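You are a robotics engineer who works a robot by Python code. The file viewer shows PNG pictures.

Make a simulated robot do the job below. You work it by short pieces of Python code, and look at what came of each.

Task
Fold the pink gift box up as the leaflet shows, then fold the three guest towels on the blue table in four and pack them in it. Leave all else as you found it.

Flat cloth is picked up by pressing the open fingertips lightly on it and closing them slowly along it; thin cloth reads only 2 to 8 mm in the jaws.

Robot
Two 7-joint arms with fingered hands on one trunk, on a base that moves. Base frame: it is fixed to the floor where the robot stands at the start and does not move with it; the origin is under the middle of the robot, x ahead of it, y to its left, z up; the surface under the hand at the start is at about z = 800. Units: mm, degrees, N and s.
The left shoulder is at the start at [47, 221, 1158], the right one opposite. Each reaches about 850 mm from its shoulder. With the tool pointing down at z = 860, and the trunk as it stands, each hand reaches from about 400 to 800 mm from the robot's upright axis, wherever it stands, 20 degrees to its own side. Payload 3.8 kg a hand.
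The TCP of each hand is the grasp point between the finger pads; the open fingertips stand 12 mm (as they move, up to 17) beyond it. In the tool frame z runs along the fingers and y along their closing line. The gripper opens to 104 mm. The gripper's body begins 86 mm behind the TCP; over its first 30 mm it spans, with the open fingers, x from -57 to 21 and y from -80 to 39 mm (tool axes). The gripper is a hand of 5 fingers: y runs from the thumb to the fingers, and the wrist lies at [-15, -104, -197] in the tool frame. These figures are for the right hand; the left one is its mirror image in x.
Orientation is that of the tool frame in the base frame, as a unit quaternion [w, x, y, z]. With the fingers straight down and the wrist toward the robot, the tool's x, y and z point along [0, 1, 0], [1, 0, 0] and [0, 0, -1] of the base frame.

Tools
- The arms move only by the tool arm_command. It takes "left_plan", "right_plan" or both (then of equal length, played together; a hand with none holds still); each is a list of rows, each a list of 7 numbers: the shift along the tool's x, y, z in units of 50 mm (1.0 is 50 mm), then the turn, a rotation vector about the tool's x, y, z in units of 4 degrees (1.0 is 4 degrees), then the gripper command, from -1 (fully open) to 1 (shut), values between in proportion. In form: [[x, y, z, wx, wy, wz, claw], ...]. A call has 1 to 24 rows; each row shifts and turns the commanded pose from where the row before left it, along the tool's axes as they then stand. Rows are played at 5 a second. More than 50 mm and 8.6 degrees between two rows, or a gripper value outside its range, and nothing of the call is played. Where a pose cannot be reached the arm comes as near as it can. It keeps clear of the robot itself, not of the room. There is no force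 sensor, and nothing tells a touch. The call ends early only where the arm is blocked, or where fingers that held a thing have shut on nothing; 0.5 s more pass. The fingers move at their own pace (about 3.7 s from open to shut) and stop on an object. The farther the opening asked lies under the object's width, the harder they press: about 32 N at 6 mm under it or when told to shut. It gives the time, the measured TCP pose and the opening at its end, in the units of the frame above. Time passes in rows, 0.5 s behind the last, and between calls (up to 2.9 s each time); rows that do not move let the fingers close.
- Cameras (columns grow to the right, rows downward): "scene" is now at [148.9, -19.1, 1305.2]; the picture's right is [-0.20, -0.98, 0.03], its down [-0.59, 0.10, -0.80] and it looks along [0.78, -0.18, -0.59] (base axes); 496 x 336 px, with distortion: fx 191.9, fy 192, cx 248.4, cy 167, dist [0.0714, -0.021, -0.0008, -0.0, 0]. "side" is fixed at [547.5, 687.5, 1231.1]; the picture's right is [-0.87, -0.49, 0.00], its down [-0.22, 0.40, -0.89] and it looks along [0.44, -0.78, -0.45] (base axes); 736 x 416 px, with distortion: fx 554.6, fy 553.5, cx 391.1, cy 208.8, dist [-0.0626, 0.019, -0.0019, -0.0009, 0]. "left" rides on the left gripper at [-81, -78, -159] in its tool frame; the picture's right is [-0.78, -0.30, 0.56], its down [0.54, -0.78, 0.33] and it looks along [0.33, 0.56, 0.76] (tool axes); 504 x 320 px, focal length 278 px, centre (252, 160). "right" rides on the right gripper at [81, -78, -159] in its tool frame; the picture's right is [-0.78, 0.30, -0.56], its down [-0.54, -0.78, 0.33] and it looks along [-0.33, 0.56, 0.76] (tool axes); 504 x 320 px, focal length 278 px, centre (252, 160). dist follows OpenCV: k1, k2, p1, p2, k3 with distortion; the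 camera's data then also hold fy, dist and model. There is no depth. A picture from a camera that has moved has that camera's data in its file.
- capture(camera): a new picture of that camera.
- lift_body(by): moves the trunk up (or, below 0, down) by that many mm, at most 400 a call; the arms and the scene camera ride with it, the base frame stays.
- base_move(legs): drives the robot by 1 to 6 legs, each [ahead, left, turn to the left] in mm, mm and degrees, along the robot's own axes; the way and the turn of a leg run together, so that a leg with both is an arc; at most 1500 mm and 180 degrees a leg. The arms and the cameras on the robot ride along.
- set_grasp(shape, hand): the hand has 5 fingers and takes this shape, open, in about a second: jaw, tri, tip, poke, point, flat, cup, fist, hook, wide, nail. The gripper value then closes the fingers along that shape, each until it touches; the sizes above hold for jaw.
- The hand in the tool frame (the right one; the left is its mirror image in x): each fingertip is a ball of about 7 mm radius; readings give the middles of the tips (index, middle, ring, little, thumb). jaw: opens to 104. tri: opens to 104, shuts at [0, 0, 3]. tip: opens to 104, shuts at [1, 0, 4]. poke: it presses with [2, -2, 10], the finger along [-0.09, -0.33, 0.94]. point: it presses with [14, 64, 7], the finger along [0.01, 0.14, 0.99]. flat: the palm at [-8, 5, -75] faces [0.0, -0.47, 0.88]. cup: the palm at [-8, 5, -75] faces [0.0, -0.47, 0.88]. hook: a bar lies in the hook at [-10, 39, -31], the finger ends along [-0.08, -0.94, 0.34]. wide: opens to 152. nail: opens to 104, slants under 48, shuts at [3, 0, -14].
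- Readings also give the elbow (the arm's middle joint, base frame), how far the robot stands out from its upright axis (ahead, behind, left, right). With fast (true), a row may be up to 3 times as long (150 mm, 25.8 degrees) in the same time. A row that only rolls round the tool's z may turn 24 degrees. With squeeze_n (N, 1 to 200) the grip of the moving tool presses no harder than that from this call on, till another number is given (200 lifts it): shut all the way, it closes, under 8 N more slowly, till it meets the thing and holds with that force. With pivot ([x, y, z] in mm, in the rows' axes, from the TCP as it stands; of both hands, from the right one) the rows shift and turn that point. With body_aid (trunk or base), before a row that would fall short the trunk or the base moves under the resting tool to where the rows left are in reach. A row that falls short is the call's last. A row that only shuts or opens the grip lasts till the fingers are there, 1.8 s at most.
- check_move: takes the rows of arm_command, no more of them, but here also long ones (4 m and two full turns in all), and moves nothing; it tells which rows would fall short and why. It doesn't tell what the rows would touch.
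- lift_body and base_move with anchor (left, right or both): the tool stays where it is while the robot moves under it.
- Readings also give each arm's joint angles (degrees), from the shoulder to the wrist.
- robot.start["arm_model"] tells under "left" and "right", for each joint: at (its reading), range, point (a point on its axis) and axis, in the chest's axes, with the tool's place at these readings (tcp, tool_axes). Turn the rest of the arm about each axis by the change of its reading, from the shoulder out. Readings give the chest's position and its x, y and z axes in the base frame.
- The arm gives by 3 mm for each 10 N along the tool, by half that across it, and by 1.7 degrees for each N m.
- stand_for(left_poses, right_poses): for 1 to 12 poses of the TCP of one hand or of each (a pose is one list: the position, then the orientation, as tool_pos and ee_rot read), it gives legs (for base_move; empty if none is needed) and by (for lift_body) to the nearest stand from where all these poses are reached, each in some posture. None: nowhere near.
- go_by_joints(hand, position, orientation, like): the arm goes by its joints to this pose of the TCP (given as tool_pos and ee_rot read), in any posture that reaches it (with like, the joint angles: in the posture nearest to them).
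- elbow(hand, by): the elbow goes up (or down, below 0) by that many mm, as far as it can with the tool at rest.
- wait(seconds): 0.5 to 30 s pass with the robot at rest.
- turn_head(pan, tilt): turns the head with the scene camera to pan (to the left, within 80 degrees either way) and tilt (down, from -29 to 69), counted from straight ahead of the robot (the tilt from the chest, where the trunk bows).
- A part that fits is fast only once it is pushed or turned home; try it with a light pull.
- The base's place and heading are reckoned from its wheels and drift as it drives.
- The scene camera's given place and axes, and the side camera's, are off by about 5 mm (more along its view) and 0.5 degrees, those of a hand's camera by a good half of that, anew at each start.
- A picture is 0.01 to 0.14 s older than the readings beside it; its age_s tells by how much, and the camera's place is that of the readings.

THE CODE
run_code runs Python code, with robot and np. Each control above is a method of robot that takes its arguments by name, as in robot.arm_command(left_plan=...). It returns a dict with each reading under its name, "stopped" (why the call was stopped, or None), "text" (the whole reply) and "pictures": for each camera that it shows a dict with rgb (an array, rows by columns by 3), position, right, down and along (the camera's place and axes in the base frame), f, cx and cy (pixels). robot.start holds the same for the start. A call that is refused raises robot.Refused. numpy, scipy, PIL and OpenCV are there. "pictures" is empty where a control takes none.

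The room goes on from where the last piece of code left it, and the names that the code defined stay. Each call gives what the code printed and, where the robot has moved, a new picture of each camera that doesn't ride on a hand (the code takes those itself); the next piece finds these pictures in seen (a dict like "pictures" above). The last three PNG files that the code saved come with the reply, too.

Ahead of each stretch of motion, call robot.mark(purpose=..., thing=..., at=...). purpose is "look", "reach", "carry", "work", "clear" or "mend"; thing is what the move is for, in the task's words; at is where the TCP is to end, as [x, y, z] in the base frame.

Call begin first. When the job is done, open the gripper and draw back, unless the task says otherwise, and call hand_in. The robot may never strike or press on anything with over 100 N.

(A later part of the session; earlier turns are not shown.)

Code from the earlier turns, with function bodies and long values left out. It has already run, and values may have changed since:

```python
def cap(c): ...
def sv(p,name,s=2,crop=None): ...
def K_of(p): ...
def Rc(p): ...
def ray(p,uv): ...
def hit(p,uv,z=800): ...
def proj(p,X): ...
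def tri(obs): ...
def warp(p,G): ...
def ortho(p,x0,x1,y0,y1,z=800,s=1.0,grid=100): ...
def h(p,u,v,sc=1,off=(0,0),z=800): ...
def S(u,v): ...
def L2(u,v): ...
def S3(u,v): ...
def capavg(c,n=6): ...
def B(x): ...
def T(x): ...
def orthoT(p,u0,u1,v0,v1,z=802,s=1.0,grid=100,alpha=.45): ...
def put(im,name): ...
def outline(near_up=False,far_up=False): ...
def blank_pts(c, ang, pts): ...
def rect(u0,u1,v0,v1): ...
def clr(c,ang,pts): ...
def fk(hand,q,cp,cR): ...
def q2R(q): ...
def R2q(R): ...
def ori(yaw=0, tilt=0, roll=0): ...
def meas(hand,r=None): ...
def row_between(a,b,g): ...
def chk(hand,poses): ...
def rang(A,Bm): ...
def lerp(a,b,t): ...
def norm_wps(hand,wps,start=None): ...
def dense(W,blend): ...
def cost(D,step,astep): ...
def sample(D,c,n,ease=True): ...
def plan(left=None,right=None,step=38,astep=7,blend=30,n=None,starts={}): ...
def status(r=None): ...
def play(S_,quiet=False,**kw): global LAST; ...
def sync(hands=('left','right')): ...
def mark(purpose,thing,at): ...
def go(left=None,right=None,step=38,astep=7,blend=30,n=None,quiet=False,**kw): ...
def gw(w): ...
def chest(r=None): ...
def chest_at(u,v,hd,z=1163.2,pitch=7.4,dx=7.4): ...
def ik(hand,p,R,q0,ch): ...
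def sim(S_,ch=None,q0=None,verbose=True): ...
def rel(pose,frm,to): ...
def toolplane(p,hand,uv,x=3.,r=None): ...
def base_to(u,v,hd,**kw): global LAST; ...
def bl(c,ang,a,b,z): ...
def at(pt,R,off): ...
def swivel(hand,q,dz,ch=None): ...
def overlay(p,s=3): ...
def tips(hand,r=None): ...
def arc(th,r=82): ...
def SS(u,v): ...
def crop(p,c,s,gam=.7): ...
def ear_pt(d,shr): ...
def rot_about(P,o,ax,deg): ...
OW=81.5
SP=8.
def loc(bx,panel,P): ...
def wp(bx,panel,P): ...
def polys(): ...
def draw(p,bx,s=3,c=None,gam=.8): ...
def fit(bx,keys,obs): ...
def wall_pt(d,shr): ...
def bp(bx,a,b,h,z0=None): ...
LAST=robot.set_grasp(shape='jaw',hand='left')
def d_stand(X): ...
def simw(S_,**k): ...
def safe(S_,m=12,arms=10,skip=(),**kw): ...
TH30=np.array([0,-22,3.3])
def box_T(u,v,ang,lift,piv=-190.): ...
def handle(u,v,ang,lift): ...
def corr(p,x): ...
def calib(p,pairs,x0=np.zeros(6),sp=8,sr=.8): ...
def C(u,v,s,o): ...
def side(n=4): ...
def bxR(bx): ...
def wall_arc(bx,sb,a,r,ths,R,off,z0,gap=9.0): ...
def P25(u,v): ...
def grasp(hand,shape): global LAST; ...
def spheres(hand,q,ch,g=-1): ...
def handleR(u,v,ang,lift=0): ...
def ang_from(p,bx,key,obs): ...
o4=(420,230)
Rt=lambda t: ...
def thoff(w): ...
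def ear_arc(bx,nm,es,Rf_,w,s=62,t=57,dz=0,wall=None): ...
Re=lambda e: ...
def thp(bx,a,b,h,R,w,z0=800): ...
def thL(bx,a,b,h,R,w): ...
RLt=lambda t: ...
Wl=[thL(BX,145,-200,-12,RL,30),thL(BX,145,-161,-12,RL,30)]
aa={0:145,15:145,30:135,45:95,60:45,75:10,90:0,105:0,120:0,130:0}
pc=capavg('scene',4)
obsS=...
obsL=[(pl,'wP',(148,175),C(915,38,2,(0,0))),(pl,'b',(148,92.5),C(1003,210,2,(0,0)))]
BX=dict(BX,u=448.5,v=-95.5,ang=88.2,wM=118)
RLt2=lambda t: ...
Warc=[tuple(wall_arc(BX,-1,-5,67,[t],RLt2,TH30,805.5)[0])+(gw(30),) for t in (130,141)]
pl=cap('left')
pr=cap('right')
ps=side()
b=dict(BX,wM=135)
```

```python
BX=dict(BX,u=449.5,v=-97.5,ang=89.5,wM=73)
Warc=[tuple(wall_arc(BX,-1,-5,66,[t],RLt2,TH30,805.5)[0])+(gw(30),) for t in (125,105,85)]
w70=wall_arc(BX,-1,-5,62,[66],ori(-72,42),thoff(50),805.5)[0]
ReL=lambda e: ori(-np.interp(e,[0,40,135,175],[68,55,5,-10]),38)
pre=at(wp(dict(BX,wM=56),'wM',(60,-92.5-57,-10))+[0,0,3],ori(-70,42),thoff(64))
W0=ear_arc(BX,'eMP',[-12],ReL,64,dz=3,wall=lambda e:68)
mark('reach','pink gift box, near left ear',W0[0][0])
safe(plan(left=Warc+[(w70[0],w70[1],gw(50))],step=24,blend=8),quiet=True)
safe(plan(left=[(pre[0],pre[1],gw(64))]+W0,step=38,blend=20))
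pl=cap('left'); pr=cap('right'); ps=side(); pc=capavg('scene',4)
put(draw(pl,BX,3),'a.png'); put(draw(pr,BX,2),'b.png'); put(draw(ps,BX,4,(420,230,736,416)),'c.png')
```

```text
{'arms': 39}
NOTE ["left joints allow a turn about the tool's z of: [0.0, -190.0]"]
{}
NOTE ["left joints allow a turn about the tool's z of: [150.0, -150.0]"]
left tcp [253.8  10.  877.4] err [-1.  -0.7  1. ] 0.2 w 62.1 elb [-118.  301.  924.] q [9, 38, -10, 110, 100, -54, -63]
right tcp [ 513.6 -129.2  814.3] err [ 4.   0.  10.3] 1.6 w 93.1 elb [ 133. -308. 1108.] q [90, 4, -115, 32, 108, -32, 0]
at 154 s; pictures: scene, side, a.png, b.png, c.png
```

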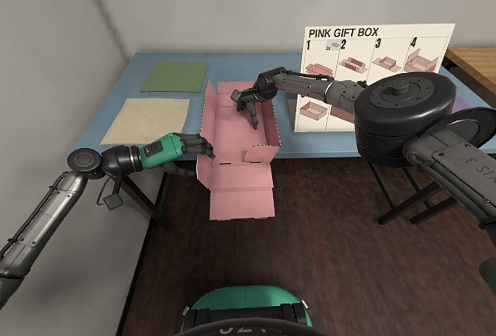

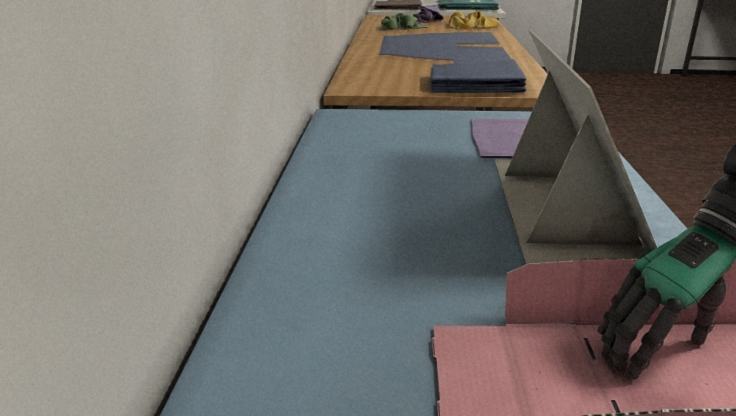

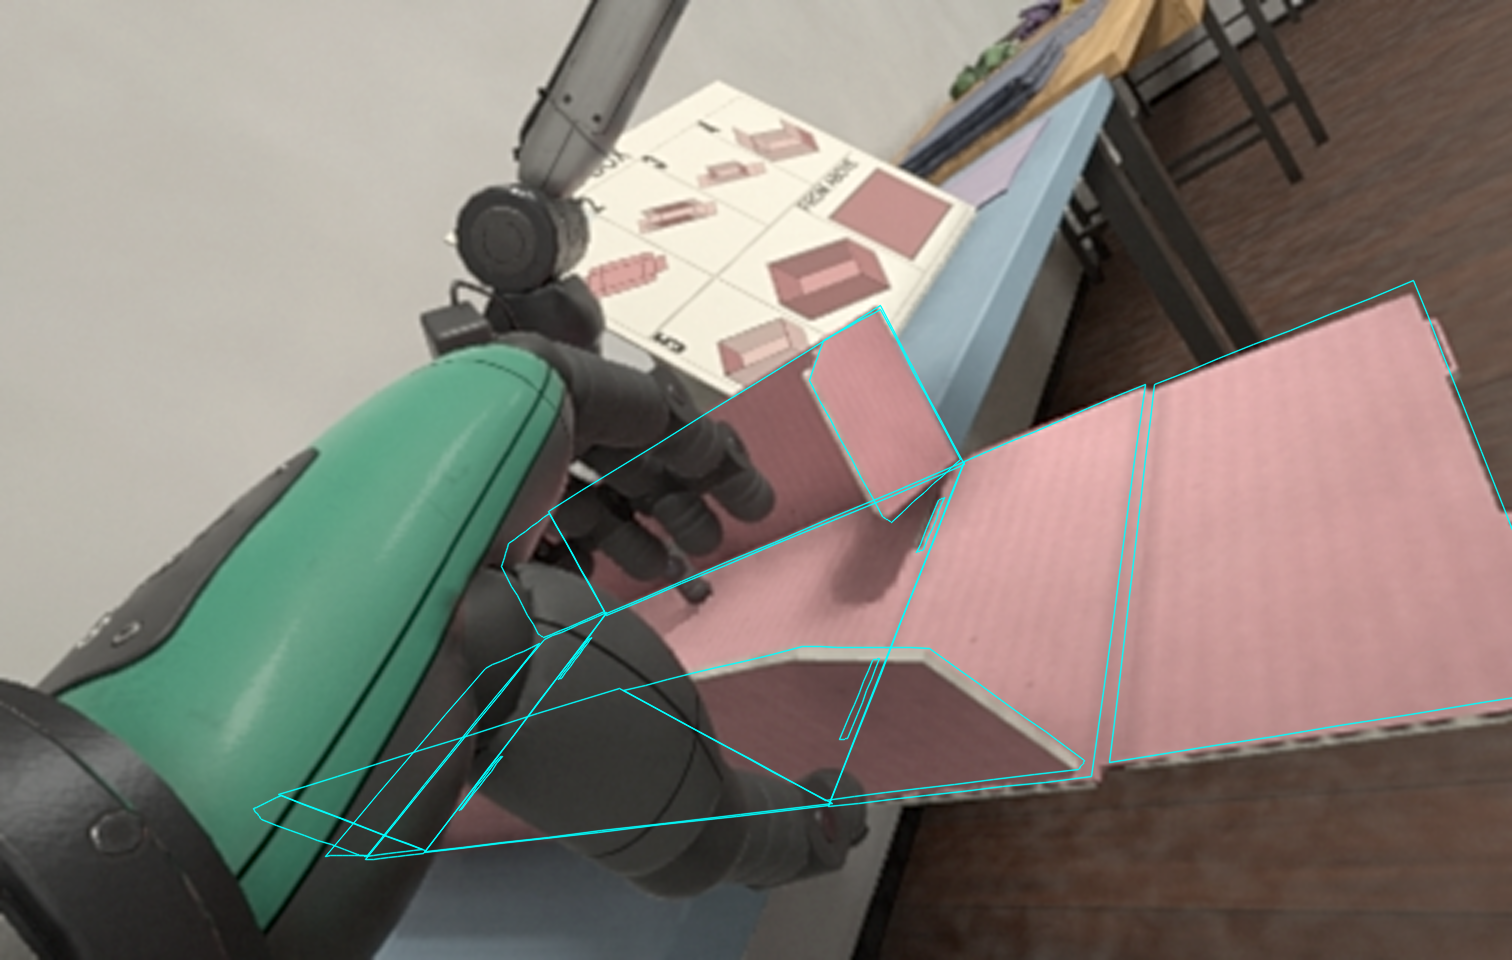

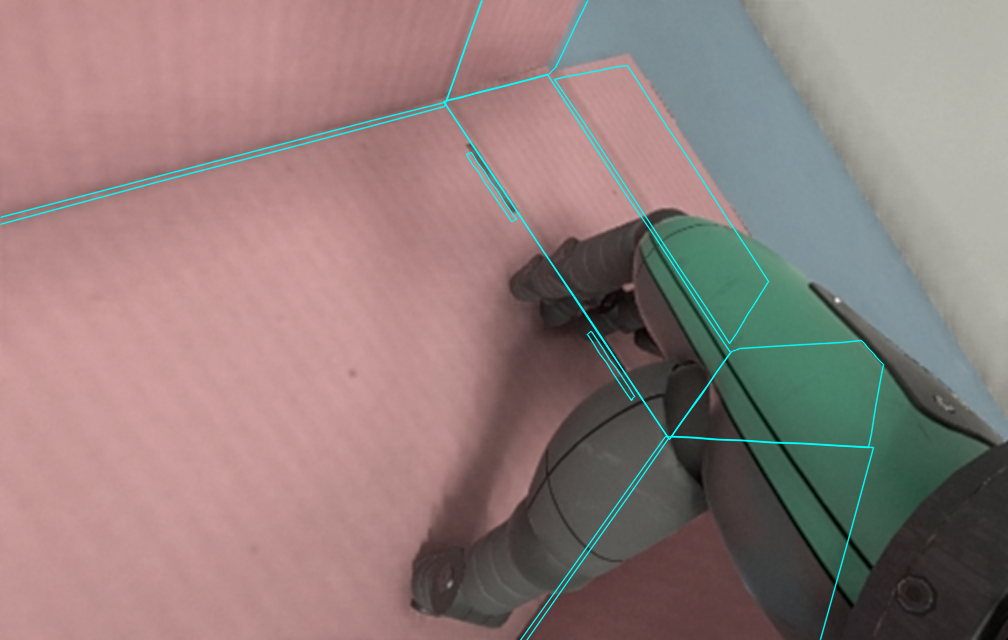

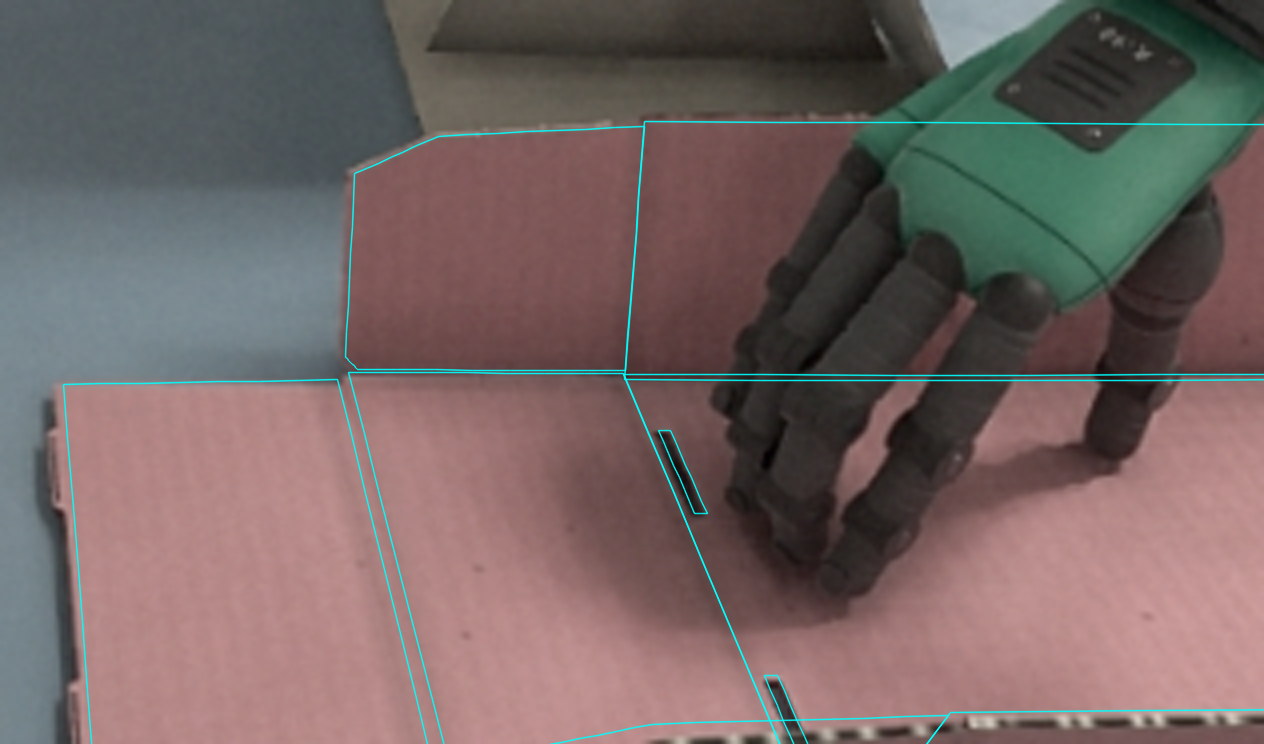

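```python
wl=lambda e:np.interp(e,[0,50,90,135,152,170],[73,75,72,65,63,60.5])
W1=ear_arc(BX,'eMP',[15,40,65,90,112,132,152,170],ReL,64,dz=2,wall=wl)
mark('work','pink gift box, near left ear',W1[-1][0]); safe(plan(left=W1,step=22,blend=10))
pl=cap('left'); ps=side()
put(draw(pl,dict(BX,wM=60,eMP=170),3),'a.png'); put(draw(ps,dict(BX,wM=60,eMP=170),4,(420,230,736,416)),'c.png')
```

```text
{'arms': 27}
NOTE ["left joints allow a turn about the tool's z of: [280.0, -20.0]"]
left tcp [391.   11.3 890.2] err [0.1 0.1 0.6] 0.2 w 63.1 elb [-99. 113. 870.] q [13, 0, -21, 109, -38, -50, 37]
right tcp [ 513.1 -129.5  814.1] err [ 3.5 -0.3 10.1] 1.5 w 92.0 elb [ 133. -308. 1108.] q [90, 4, -115, 32, 108, -32, 0]
at 158 s; pictures: scene, side, a.png, c.png
```

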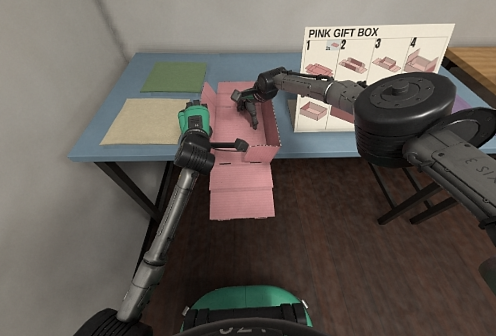

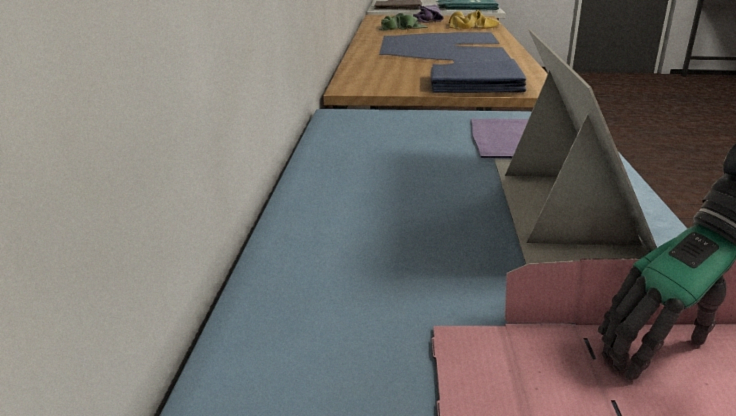

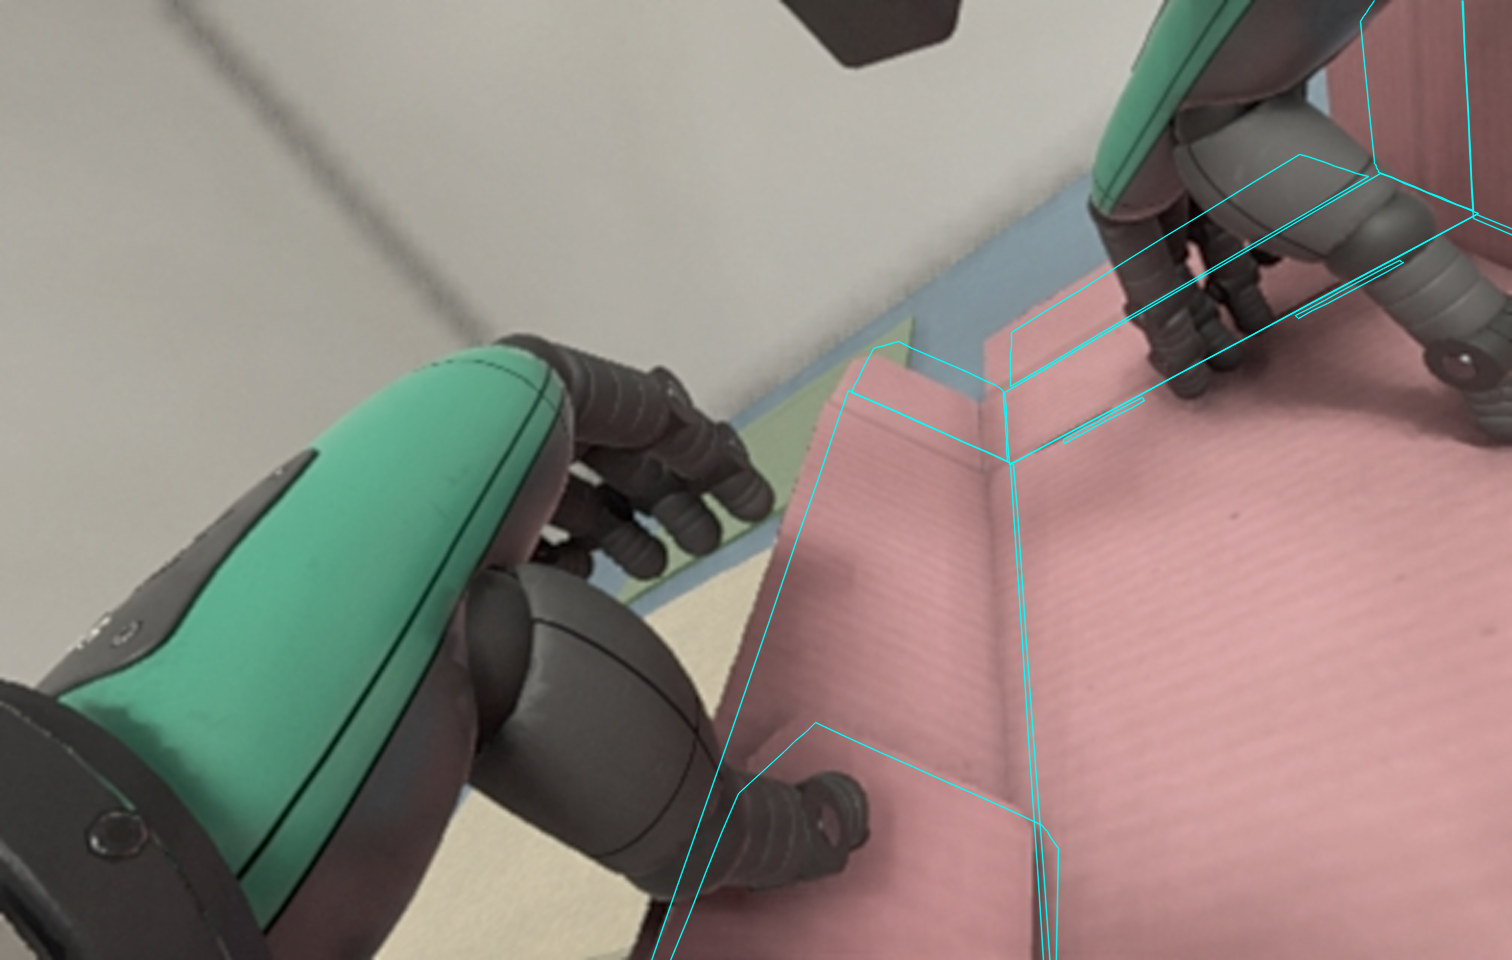

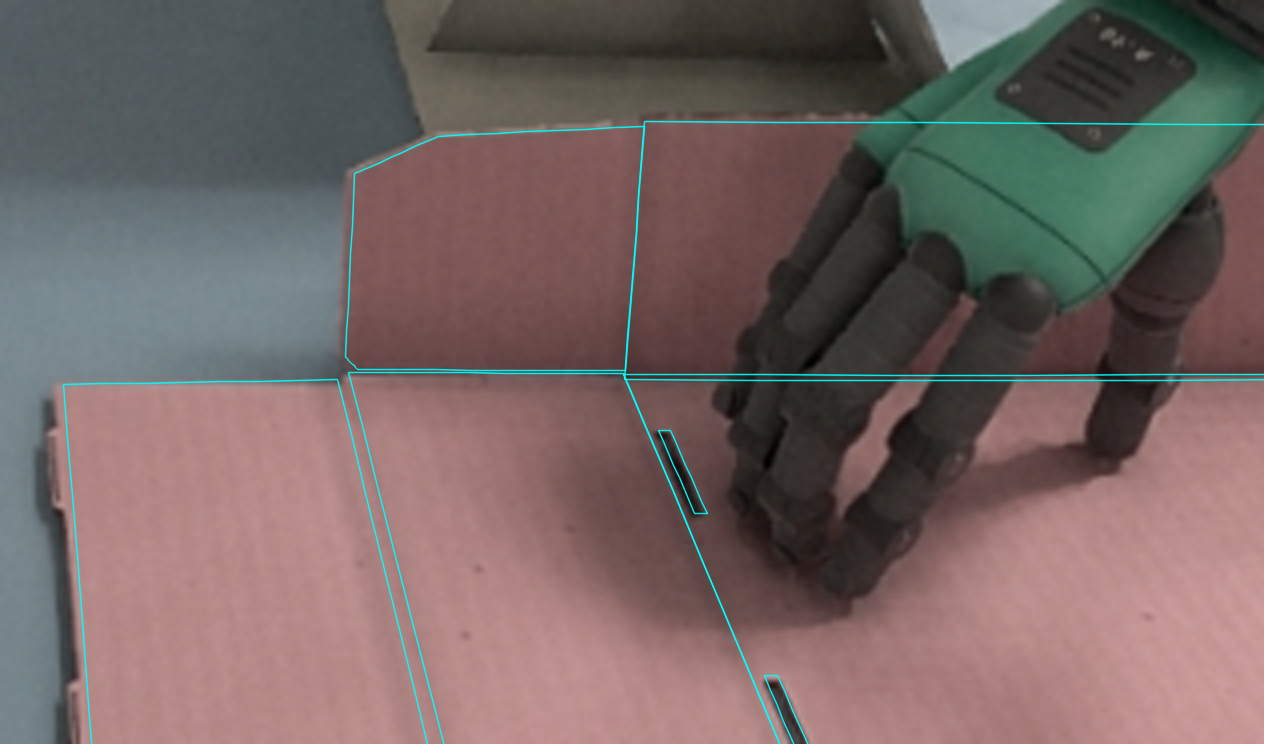

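```python
W2=ear_arc(BX,'eMP',[135,105,78],lambda e:ori(-np.interp(e,[78,170],[12,-8]),38),64,dz=2,wall=lambda e:np.interp(e,[80,170],[64,61]))
Wl=[thL(BX,187,-76,76,ori(-20,38),70),thL(BX,182,-154,62,ori(-42,38),90),thL(BX,122,-152,57,ori(-55,38),104),thL(BX,120,-106,64,ori(-55,38),104)]
mark('work','pink gift box, left long wall',Wl[-1][0])
safe(plan(left=W2,step=28,blend=10),quiet=True)
safe(plan(left=Wl,step=34,blend=14),quiet=True)
safe(plan(left=[thL(BX,122,-135,58,ori(-55,38),104)],step=14))
pl=cap('left'); pc=capavg('scene',4); ps=side()
BX=dict(BX,eMP=86)
put(draw(pl,BX,3),'a.png'); put(draw(pc,dict(BX,u=BX['u']-4,v=BX['v']+9,ang=BX['ang']+.6),7,(170,70,310,230)),'c.png')
def FO(w,hand='left'): return np.array([11*(1 if hand=='left' else -1),w/2+7.2,4.2])
def fgp(bx,a,b,h,R,w,z0=803,hand='left'): p,R=at(bp(bx,a,b,h,z0),R,FO(w,hand)); return (p,R,gw(w))
def flap_pt(al,th,r,gap=8.5):
    # (a', h) of a ball touching the outside of the inner wall at r from the spine
    d=lambda x:np.array([np.cos(np.radians(x)),np.sin(np.radians(x))])
    return np.array([0,1.5])+OW*d(al)+SP*d(al+th/2)+r*d(al+th)+gap*d(al+th-90)
def outer_pt(al,r,gap=8.5):
    d=lambda x:np.array([np.cos(np.radians(x)),np.sin(np.radians(x))])
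    return np.array([0,1.5])+r*d(al)+gap*d(al-90)
Wa=[fgp(BX,260,-150,75,ori(-50,48),104),fgp(BX,342,-95,10,ori(-42,57),104),fgp(BX,340,-25,-22,ori(-35,60),104),fgp(BX,312,-10,-20,ori(-35,60),104)]
Wf=[]
for al,th,yw in [(0,0,-35),(15,14,-28),(30,29,-18),(42,45,-8),(52,65,0)]:
    x=flap_pt(al,th,66); Wf.append(fgp(BX,148+x[0],-5,x[1]-(10 if al==0 else 0),ori(yw,60),104))
print([w[0].round() for w in Wa+Wf]); print(chk('left',Wa+Wf))
q=sim(plan(left=Wa+Wf))
```

```text
{'arms': 37}
NOTE ["left joints allow a turn about the tool's z of: [300.0, -30.0]"]
{'left wall': 29, 'arms': 18}
NOTE ["left joints allow a turn about the tool's z of: [160.0, 0.0]"]
{'arms': 26}
NOTE ["left joints allow a turn about the tool's z of: [150.0, -10.0]"]
left tcp [354.4   1.2 901. ] err [-0.1 -0.5  1.1] 0.4 w 101.7 elb [-44. 324. 972.] q [32, 46, -33, 100, 100, -32, -51]
right tcp [ 512.6 -129.3  814. ] err [ 3.  -0.1 10. ] 1.4 w 91.7 elb [ 132. -308. 1109.] q [90, 3, -115, 32, 108, -32, 0]
[array([155.,  80., 837.]), array([ 74.,  16., 766.]), array([ 76., -59., 732.]), array([104., -75., 734.]), array([113., -80., 737.]), array([119., -84., 804.]), array([149., -90., 854.]), array([191., -97., 883.]), array([ 240., -102.,  890.])]
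left hand would fall short: row 3, 4, 5, 6, 7, 8, 9 (row 3: the arm would meet the robot's body; short by 40.0 mm and 4.0 degrees; another posture of the arm reaches the last pose; with body_aid the robot looks for a place from which the rows are in reach)
left fingertips at the last pose, as now bent (base frame): [[291.0, 29.0, 940.0], [283.0, 45.0, 940.0], [273.0, 59.0, 941.0], [250.0, 63.0, 946.0], [234.0, 7.0, 838.0]]
20 rows {'left ik': (-70, 19, ''), 'left stand': (269, 19, 'fing'), 'left table': (137, 0, 'wrist'), 'left wall': (61, 2, 'upper'), 'arms': (57, 0, 'fing/cam')}
   left [ -38.  -22.  -23.  118.  135.  -16. -171.] elbow [-328.    7.  952.]
at 165 s; pictures: scene, side, a.png, c.png
```

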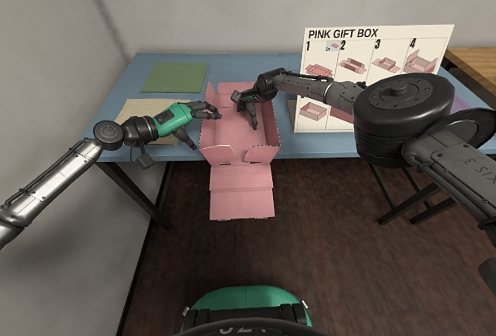

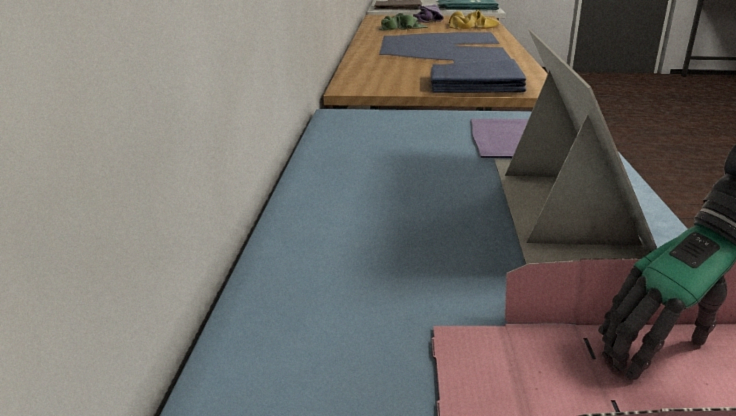

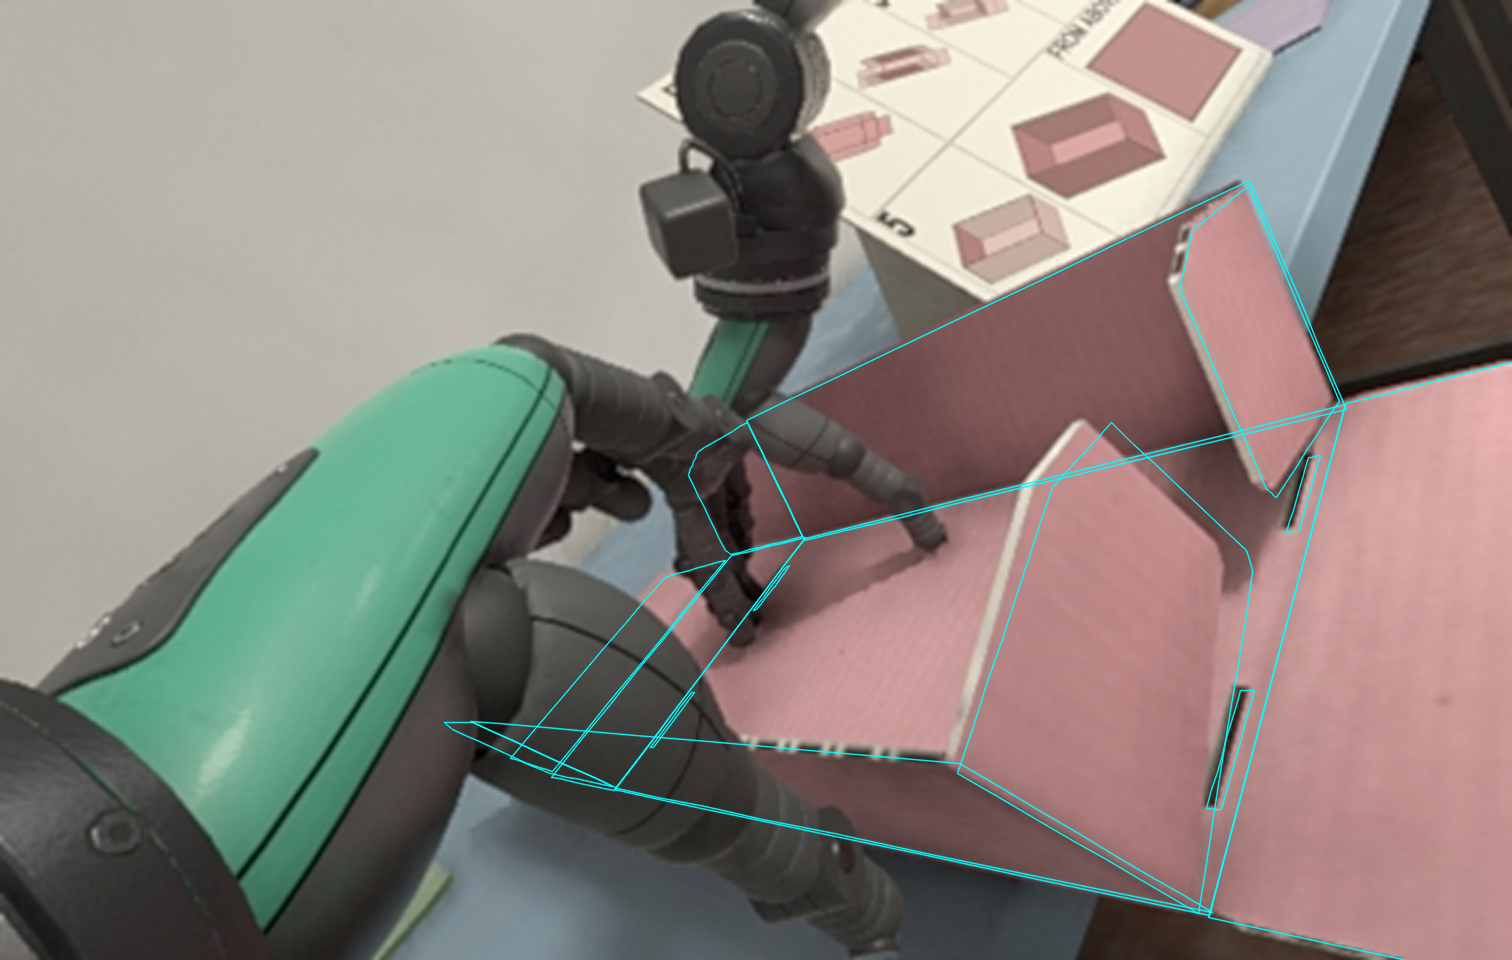

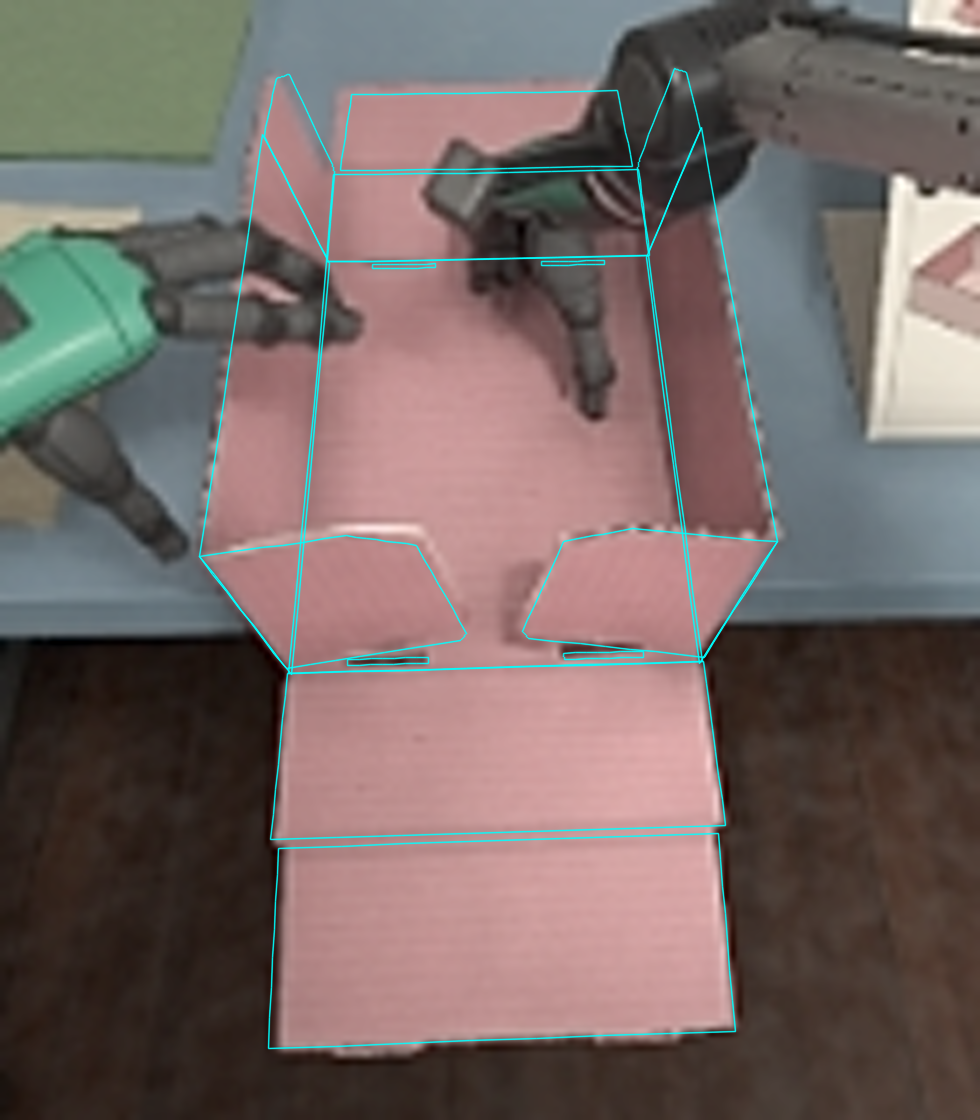

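```python
BX=dict(BX,u=450,v=-98.3,ang=89.3,wM=74,wP=74,eMP=90,ePP=87)
def ftips(w,hand='left'):
    sx=-1 if hand=='left' else 1; y=w/2+7.2
    return np.array([[6*sx,y,3.5],[-11*sx,y,4.2],[-28*sx,y+.5,0],[-42.5*sx,y-2,-17]])
def flap_pose(bx,al,th,r,b,R,w,z0=803,hand='left',gap=8.5):
    # hand pose whose leading fingertip touches the inner wall's outside; the middle finger at r, b
    x=flap_pt(al,th,r,gap); p,_=at(bp(bx,148+x[0],b,x[1],z0),R,FO(w,hand))
    ps_=np.radians(al+th); ea=bxR(bx)[0]; n=-ea*np.sin(ps_)+np.array([0,0,np.cos(ps_)])
    lead=((ftips(w,hand)-FO(w,hand))@R.T@n).max()
    return (p-n*lead,R,gw(w))
def path(y0,t0):
    Wa=[fgp(BX,215,-165,55,ori((y0-55)/2,46),104),fgp(BX,290,-125,-20,ori(y0,t0),104),fgp(BX,295,-74,-16,ori(y0,t0),104)]
    Wf=[flap_pose(BX,al,th,r,b,ori(yw,tl),104) for al,th,r,b,yw,tl in [(15,14,60,-72,y0+3,t0),(30,29,62,-62,y0+15,t0),(42,45,64,-40,y0*.55,t0),(52,65,64,-15,y0*.25,t0),(60,82,62,-3,0,52)]]
    return Wa,Wf
for y0,t0 in((-65,55),(-55,55),(-65,48)):
    Wa,Wf=path(y0,t0); print(y0,t0,chk('left',Wa+Wf).split('\n')[0]); q=sim(plan(left=Wa+Wf))
```

```text
-65 55 every row is in reach
21 rows {'left ik': (0, 20, ''), 'left stand': (239, 20, 'fing'), 'left table': (127, 1, 'wrist'), 'left wall': (71, 2, 'upper'), 'arms': (61, 0, 'fing/cam')}
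   left [  -6.    2.  -41.  116.  102.   42. -113.] elbow [-202.  119.  868.]
-55 55 every row is in reach
20 rows {'left ik': (0, 19, ''), 'left stand': (239, 19, 'fing'), 'left table': (129, 1, 'wrist'), 'left wall': (69, 2, 'upper'), 'arms': (60, 0, 'fing/cam')}
   left [  -9.   -2.  -39.  116.   99.   37. -115.] elbow [-217.  100.  872.]
-65 48 every row is in reach
21 rows {'left ik': (0, 20, ''), 'left stand': (239, 20, 'fing'), 'left table': (127, 1, 'wrist'), 'left wall': (53, 14, 'upper'), 'arms': (60, 0, 'fing/cam')}
   left [   8.   15.  -53.  116.  110.   58. -108.] elbow [-138.  178.  870.]
at 167 s; pictures: scene, side
```

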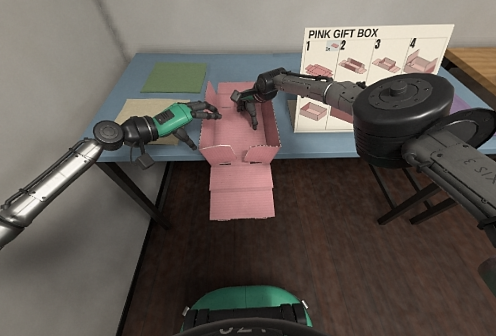

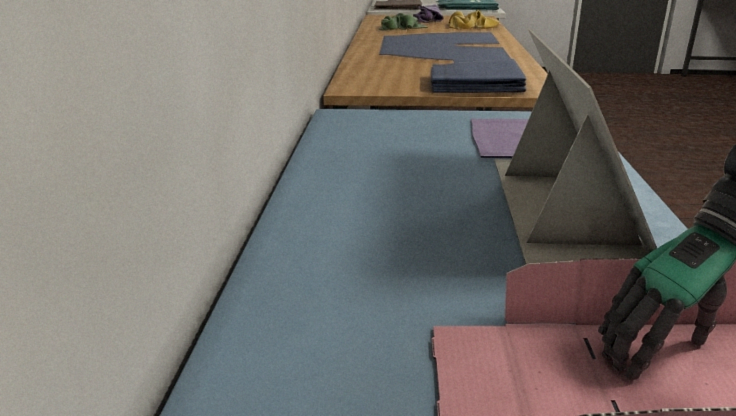

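```python
Wa,Wf=path(-58,55)
Wa=[fgp(BX,140,-150,128,ori(-55,42),104),fgp(BX,245,-150,45,ori(-57,50),104),fgp(BX,298,-122,-20,ori(-58,55),104)]+Wa[2:]
mark('reach','pink gift box, near end wall',Wa[-1][0])
safe(plan(left=Wa,step=38,blend=22))
pl=cap('left'); put(draw(pl,BX,2),'a.png'); print(tips('left'))
```

```text
{}
NOTE ["left joints allow a turn about the tool's z of: [280.0, -120.0]"]
left tcp [127.    6.  740.9] err [ 0.3  0.8 -0. ] 0.4 w 101.5 elb [-270.  240.  912.] q [-24, 23, -4, 102, 129, -53, -119]
right tcp [ 512.9 -129.7  814.2] err [ 3.3 -0.4 10.2] 1.6 w 92.2 elb [ 132. -309. 1109.] q [90, 4, -115, 32, 108, -32, 1]
[[139.8 -28.6 787.6]
 [155.3 -18.9 786.7]
 [168.5  -8.7 788.6]
 [170.8  14.7 795.4]
 [110.4  33.2 691.2]]
at 170 s; pictures: scene, side, a.png
```

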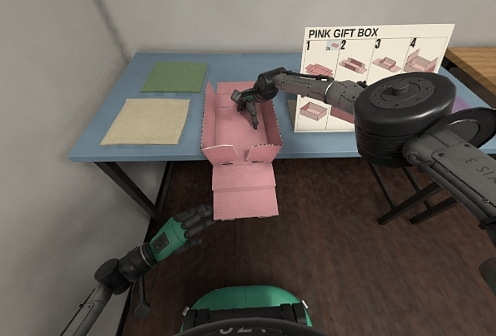

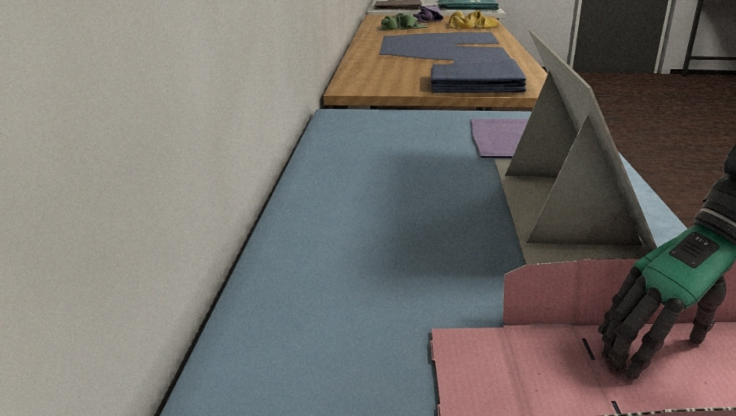

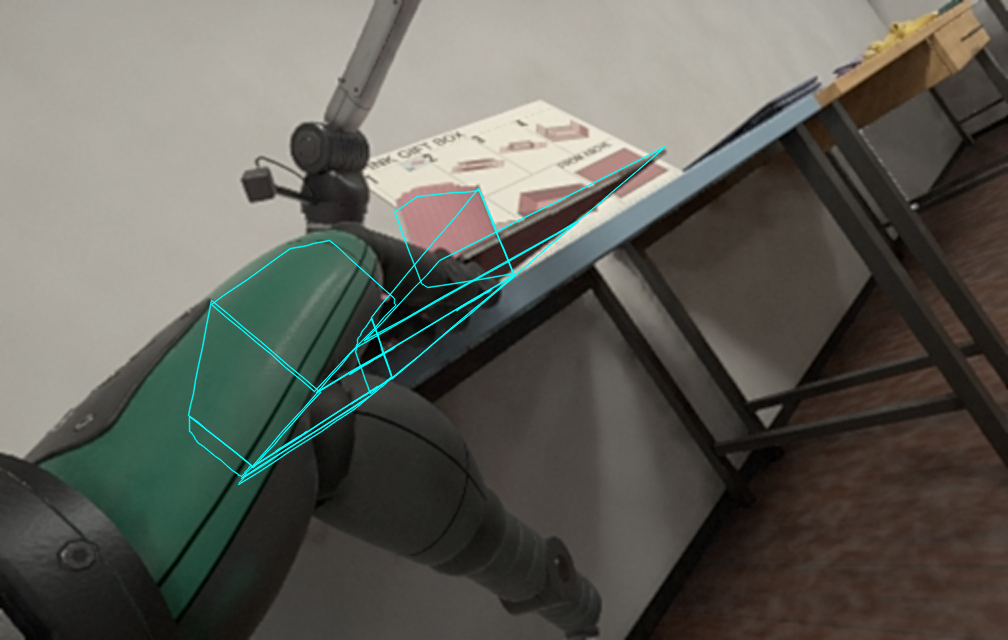

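```python
pc=capavg('scene',6); ps=side()
b=dict(BX,u=450.5,v=-99.5,ang=90.6)
put(draw(pc,dict(b,u=b['u']-4,v=b['v']+9,ang=b['ang']+.6),7,(150,110,300,260)),'c.png')
put(crop(pl,(160,60,350,200),6,.55),'a.png'); put(draw(ps,b,4,(420,230,736,416)),'b.png')
```

```text
at 173 s; pictures: c.png, a.png, b.png
```

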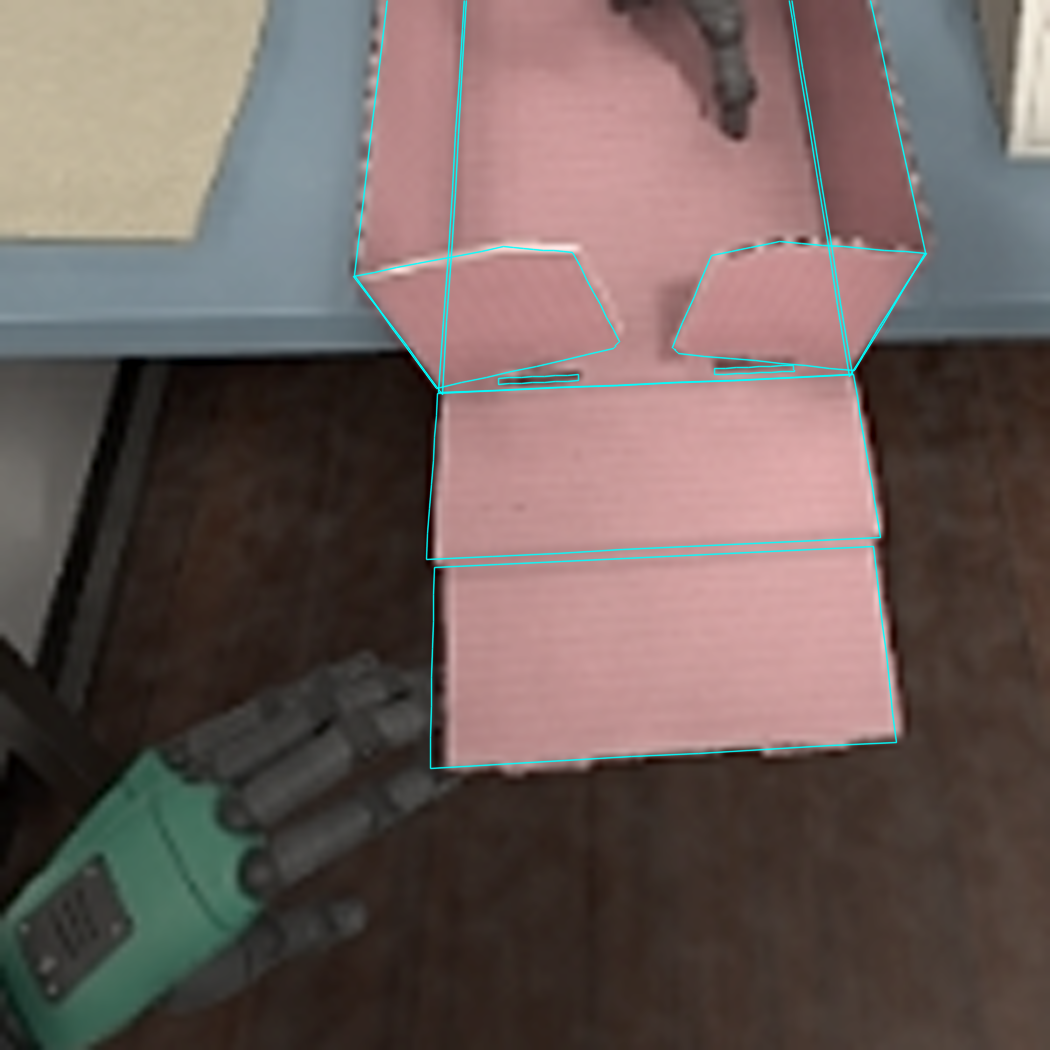

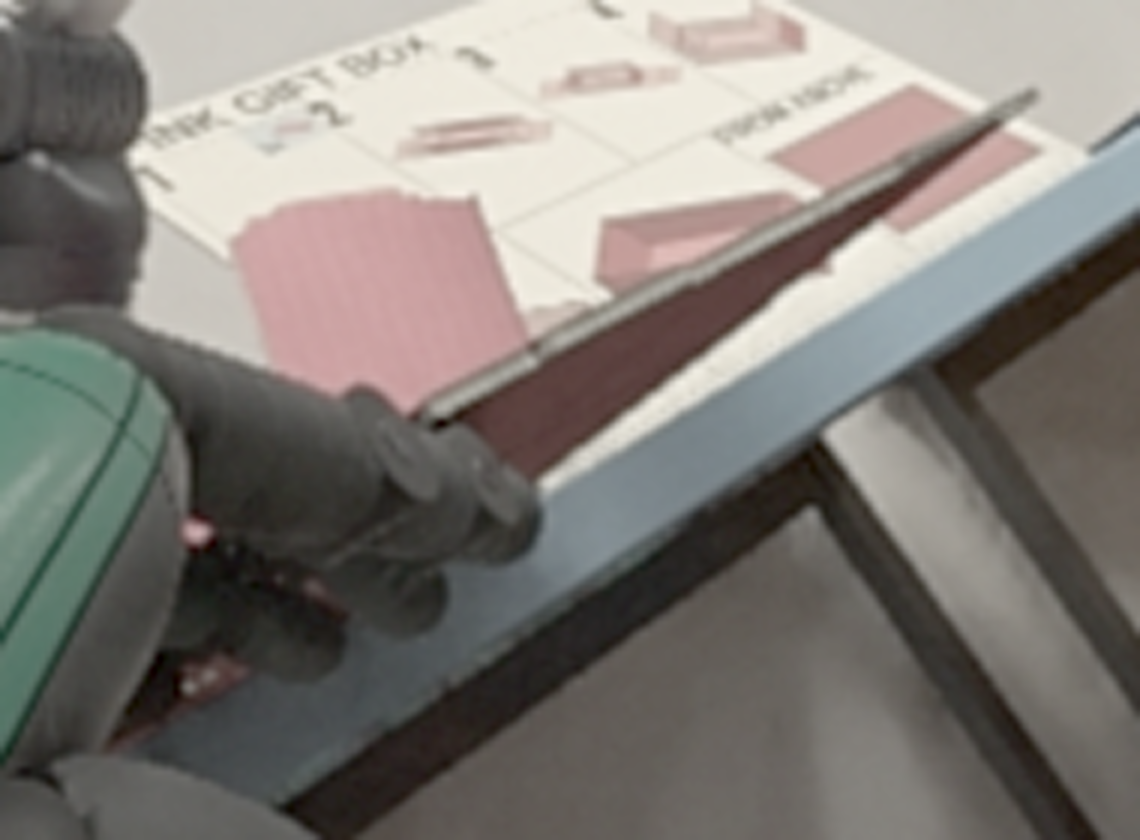

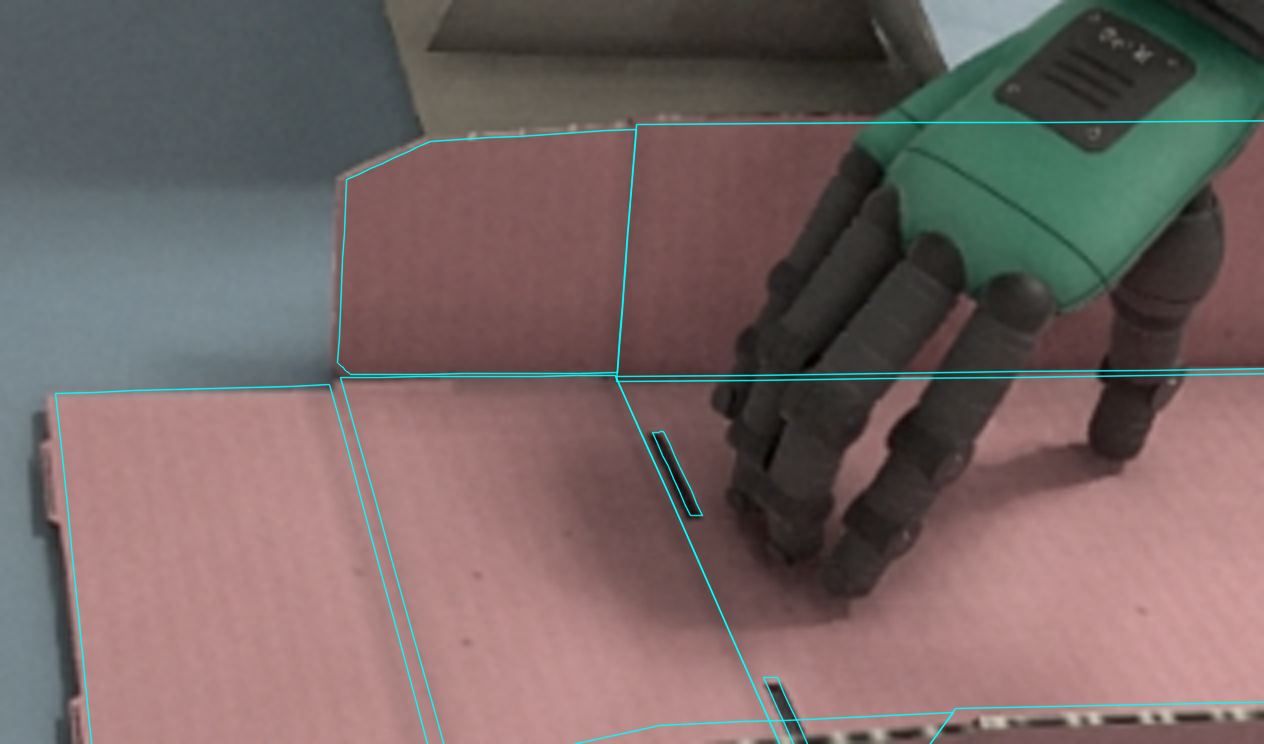

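```python
BX=dict(BX,u=450.5,v=-99.7,ang=90.7)
Wf=[flap_pose(BX,al,th,r,b,ori(yw,tl),104,gap=g) for al,th,r,b,yw,tl,g in [(6,6,54,-72,-56,66,18),(16,15,55,-66,-52,68,14),(30,29,58,-56,-42,64,9),(42,45,62,-36,-28,58,8.5),(52,65,64,-15,-12,55,8.5),(60,82,62,-3,0,52,8.5)]]
t=chk('left',Wf).split('\n')[0]; print(t)
if 'every' in t:
    mark('work','pink gift box, near end wall',Wf[-1][0])
    safe(plan(left=Wf,step=24,astep=6,blend=12))
    pl=cap('left'); pc=capavg('scene',4); print(tips('left'))
    b=dict(BX,oP=60,iP=82)
    put(draw(pl,b,3),'a.png'); put(draw(pc,dict(b,u=b['u']-4,v=b['v']+9,ang=b['ang']+.6),7,(170,70,320,220)),'c.png')
```

```text
every row is in reach
{}
NOTE ["left joints allow a turn about the tool's z of: [60.0, 0.0]"]
left tcp [ 266.7 -108.5  884.3] err [-0.4  0.9  0.6] 0.6 w 98.5 elb [-202.  113.  869.] q [-6, 1, -41, 116, 100, 42, -113]
right tcp [ 512.5 -130.5  813.5] err [ 3.  -1.3  9.5] 1.1 w 93.1 elb [ 132. -307. 1108.] q [90, 3, -115, 32, 108, -32, 0]
[[ 304.9 -115.9  929.3]
 [ 305.5  -97.1  929.4]
 [ 302.6  -82.4  931. ]
 [ 285.8  -65.5  941.2]
 [ 232.7 -108.4  836.1]]
at 179 s; pictures: scene, side, a.png, c.png
```

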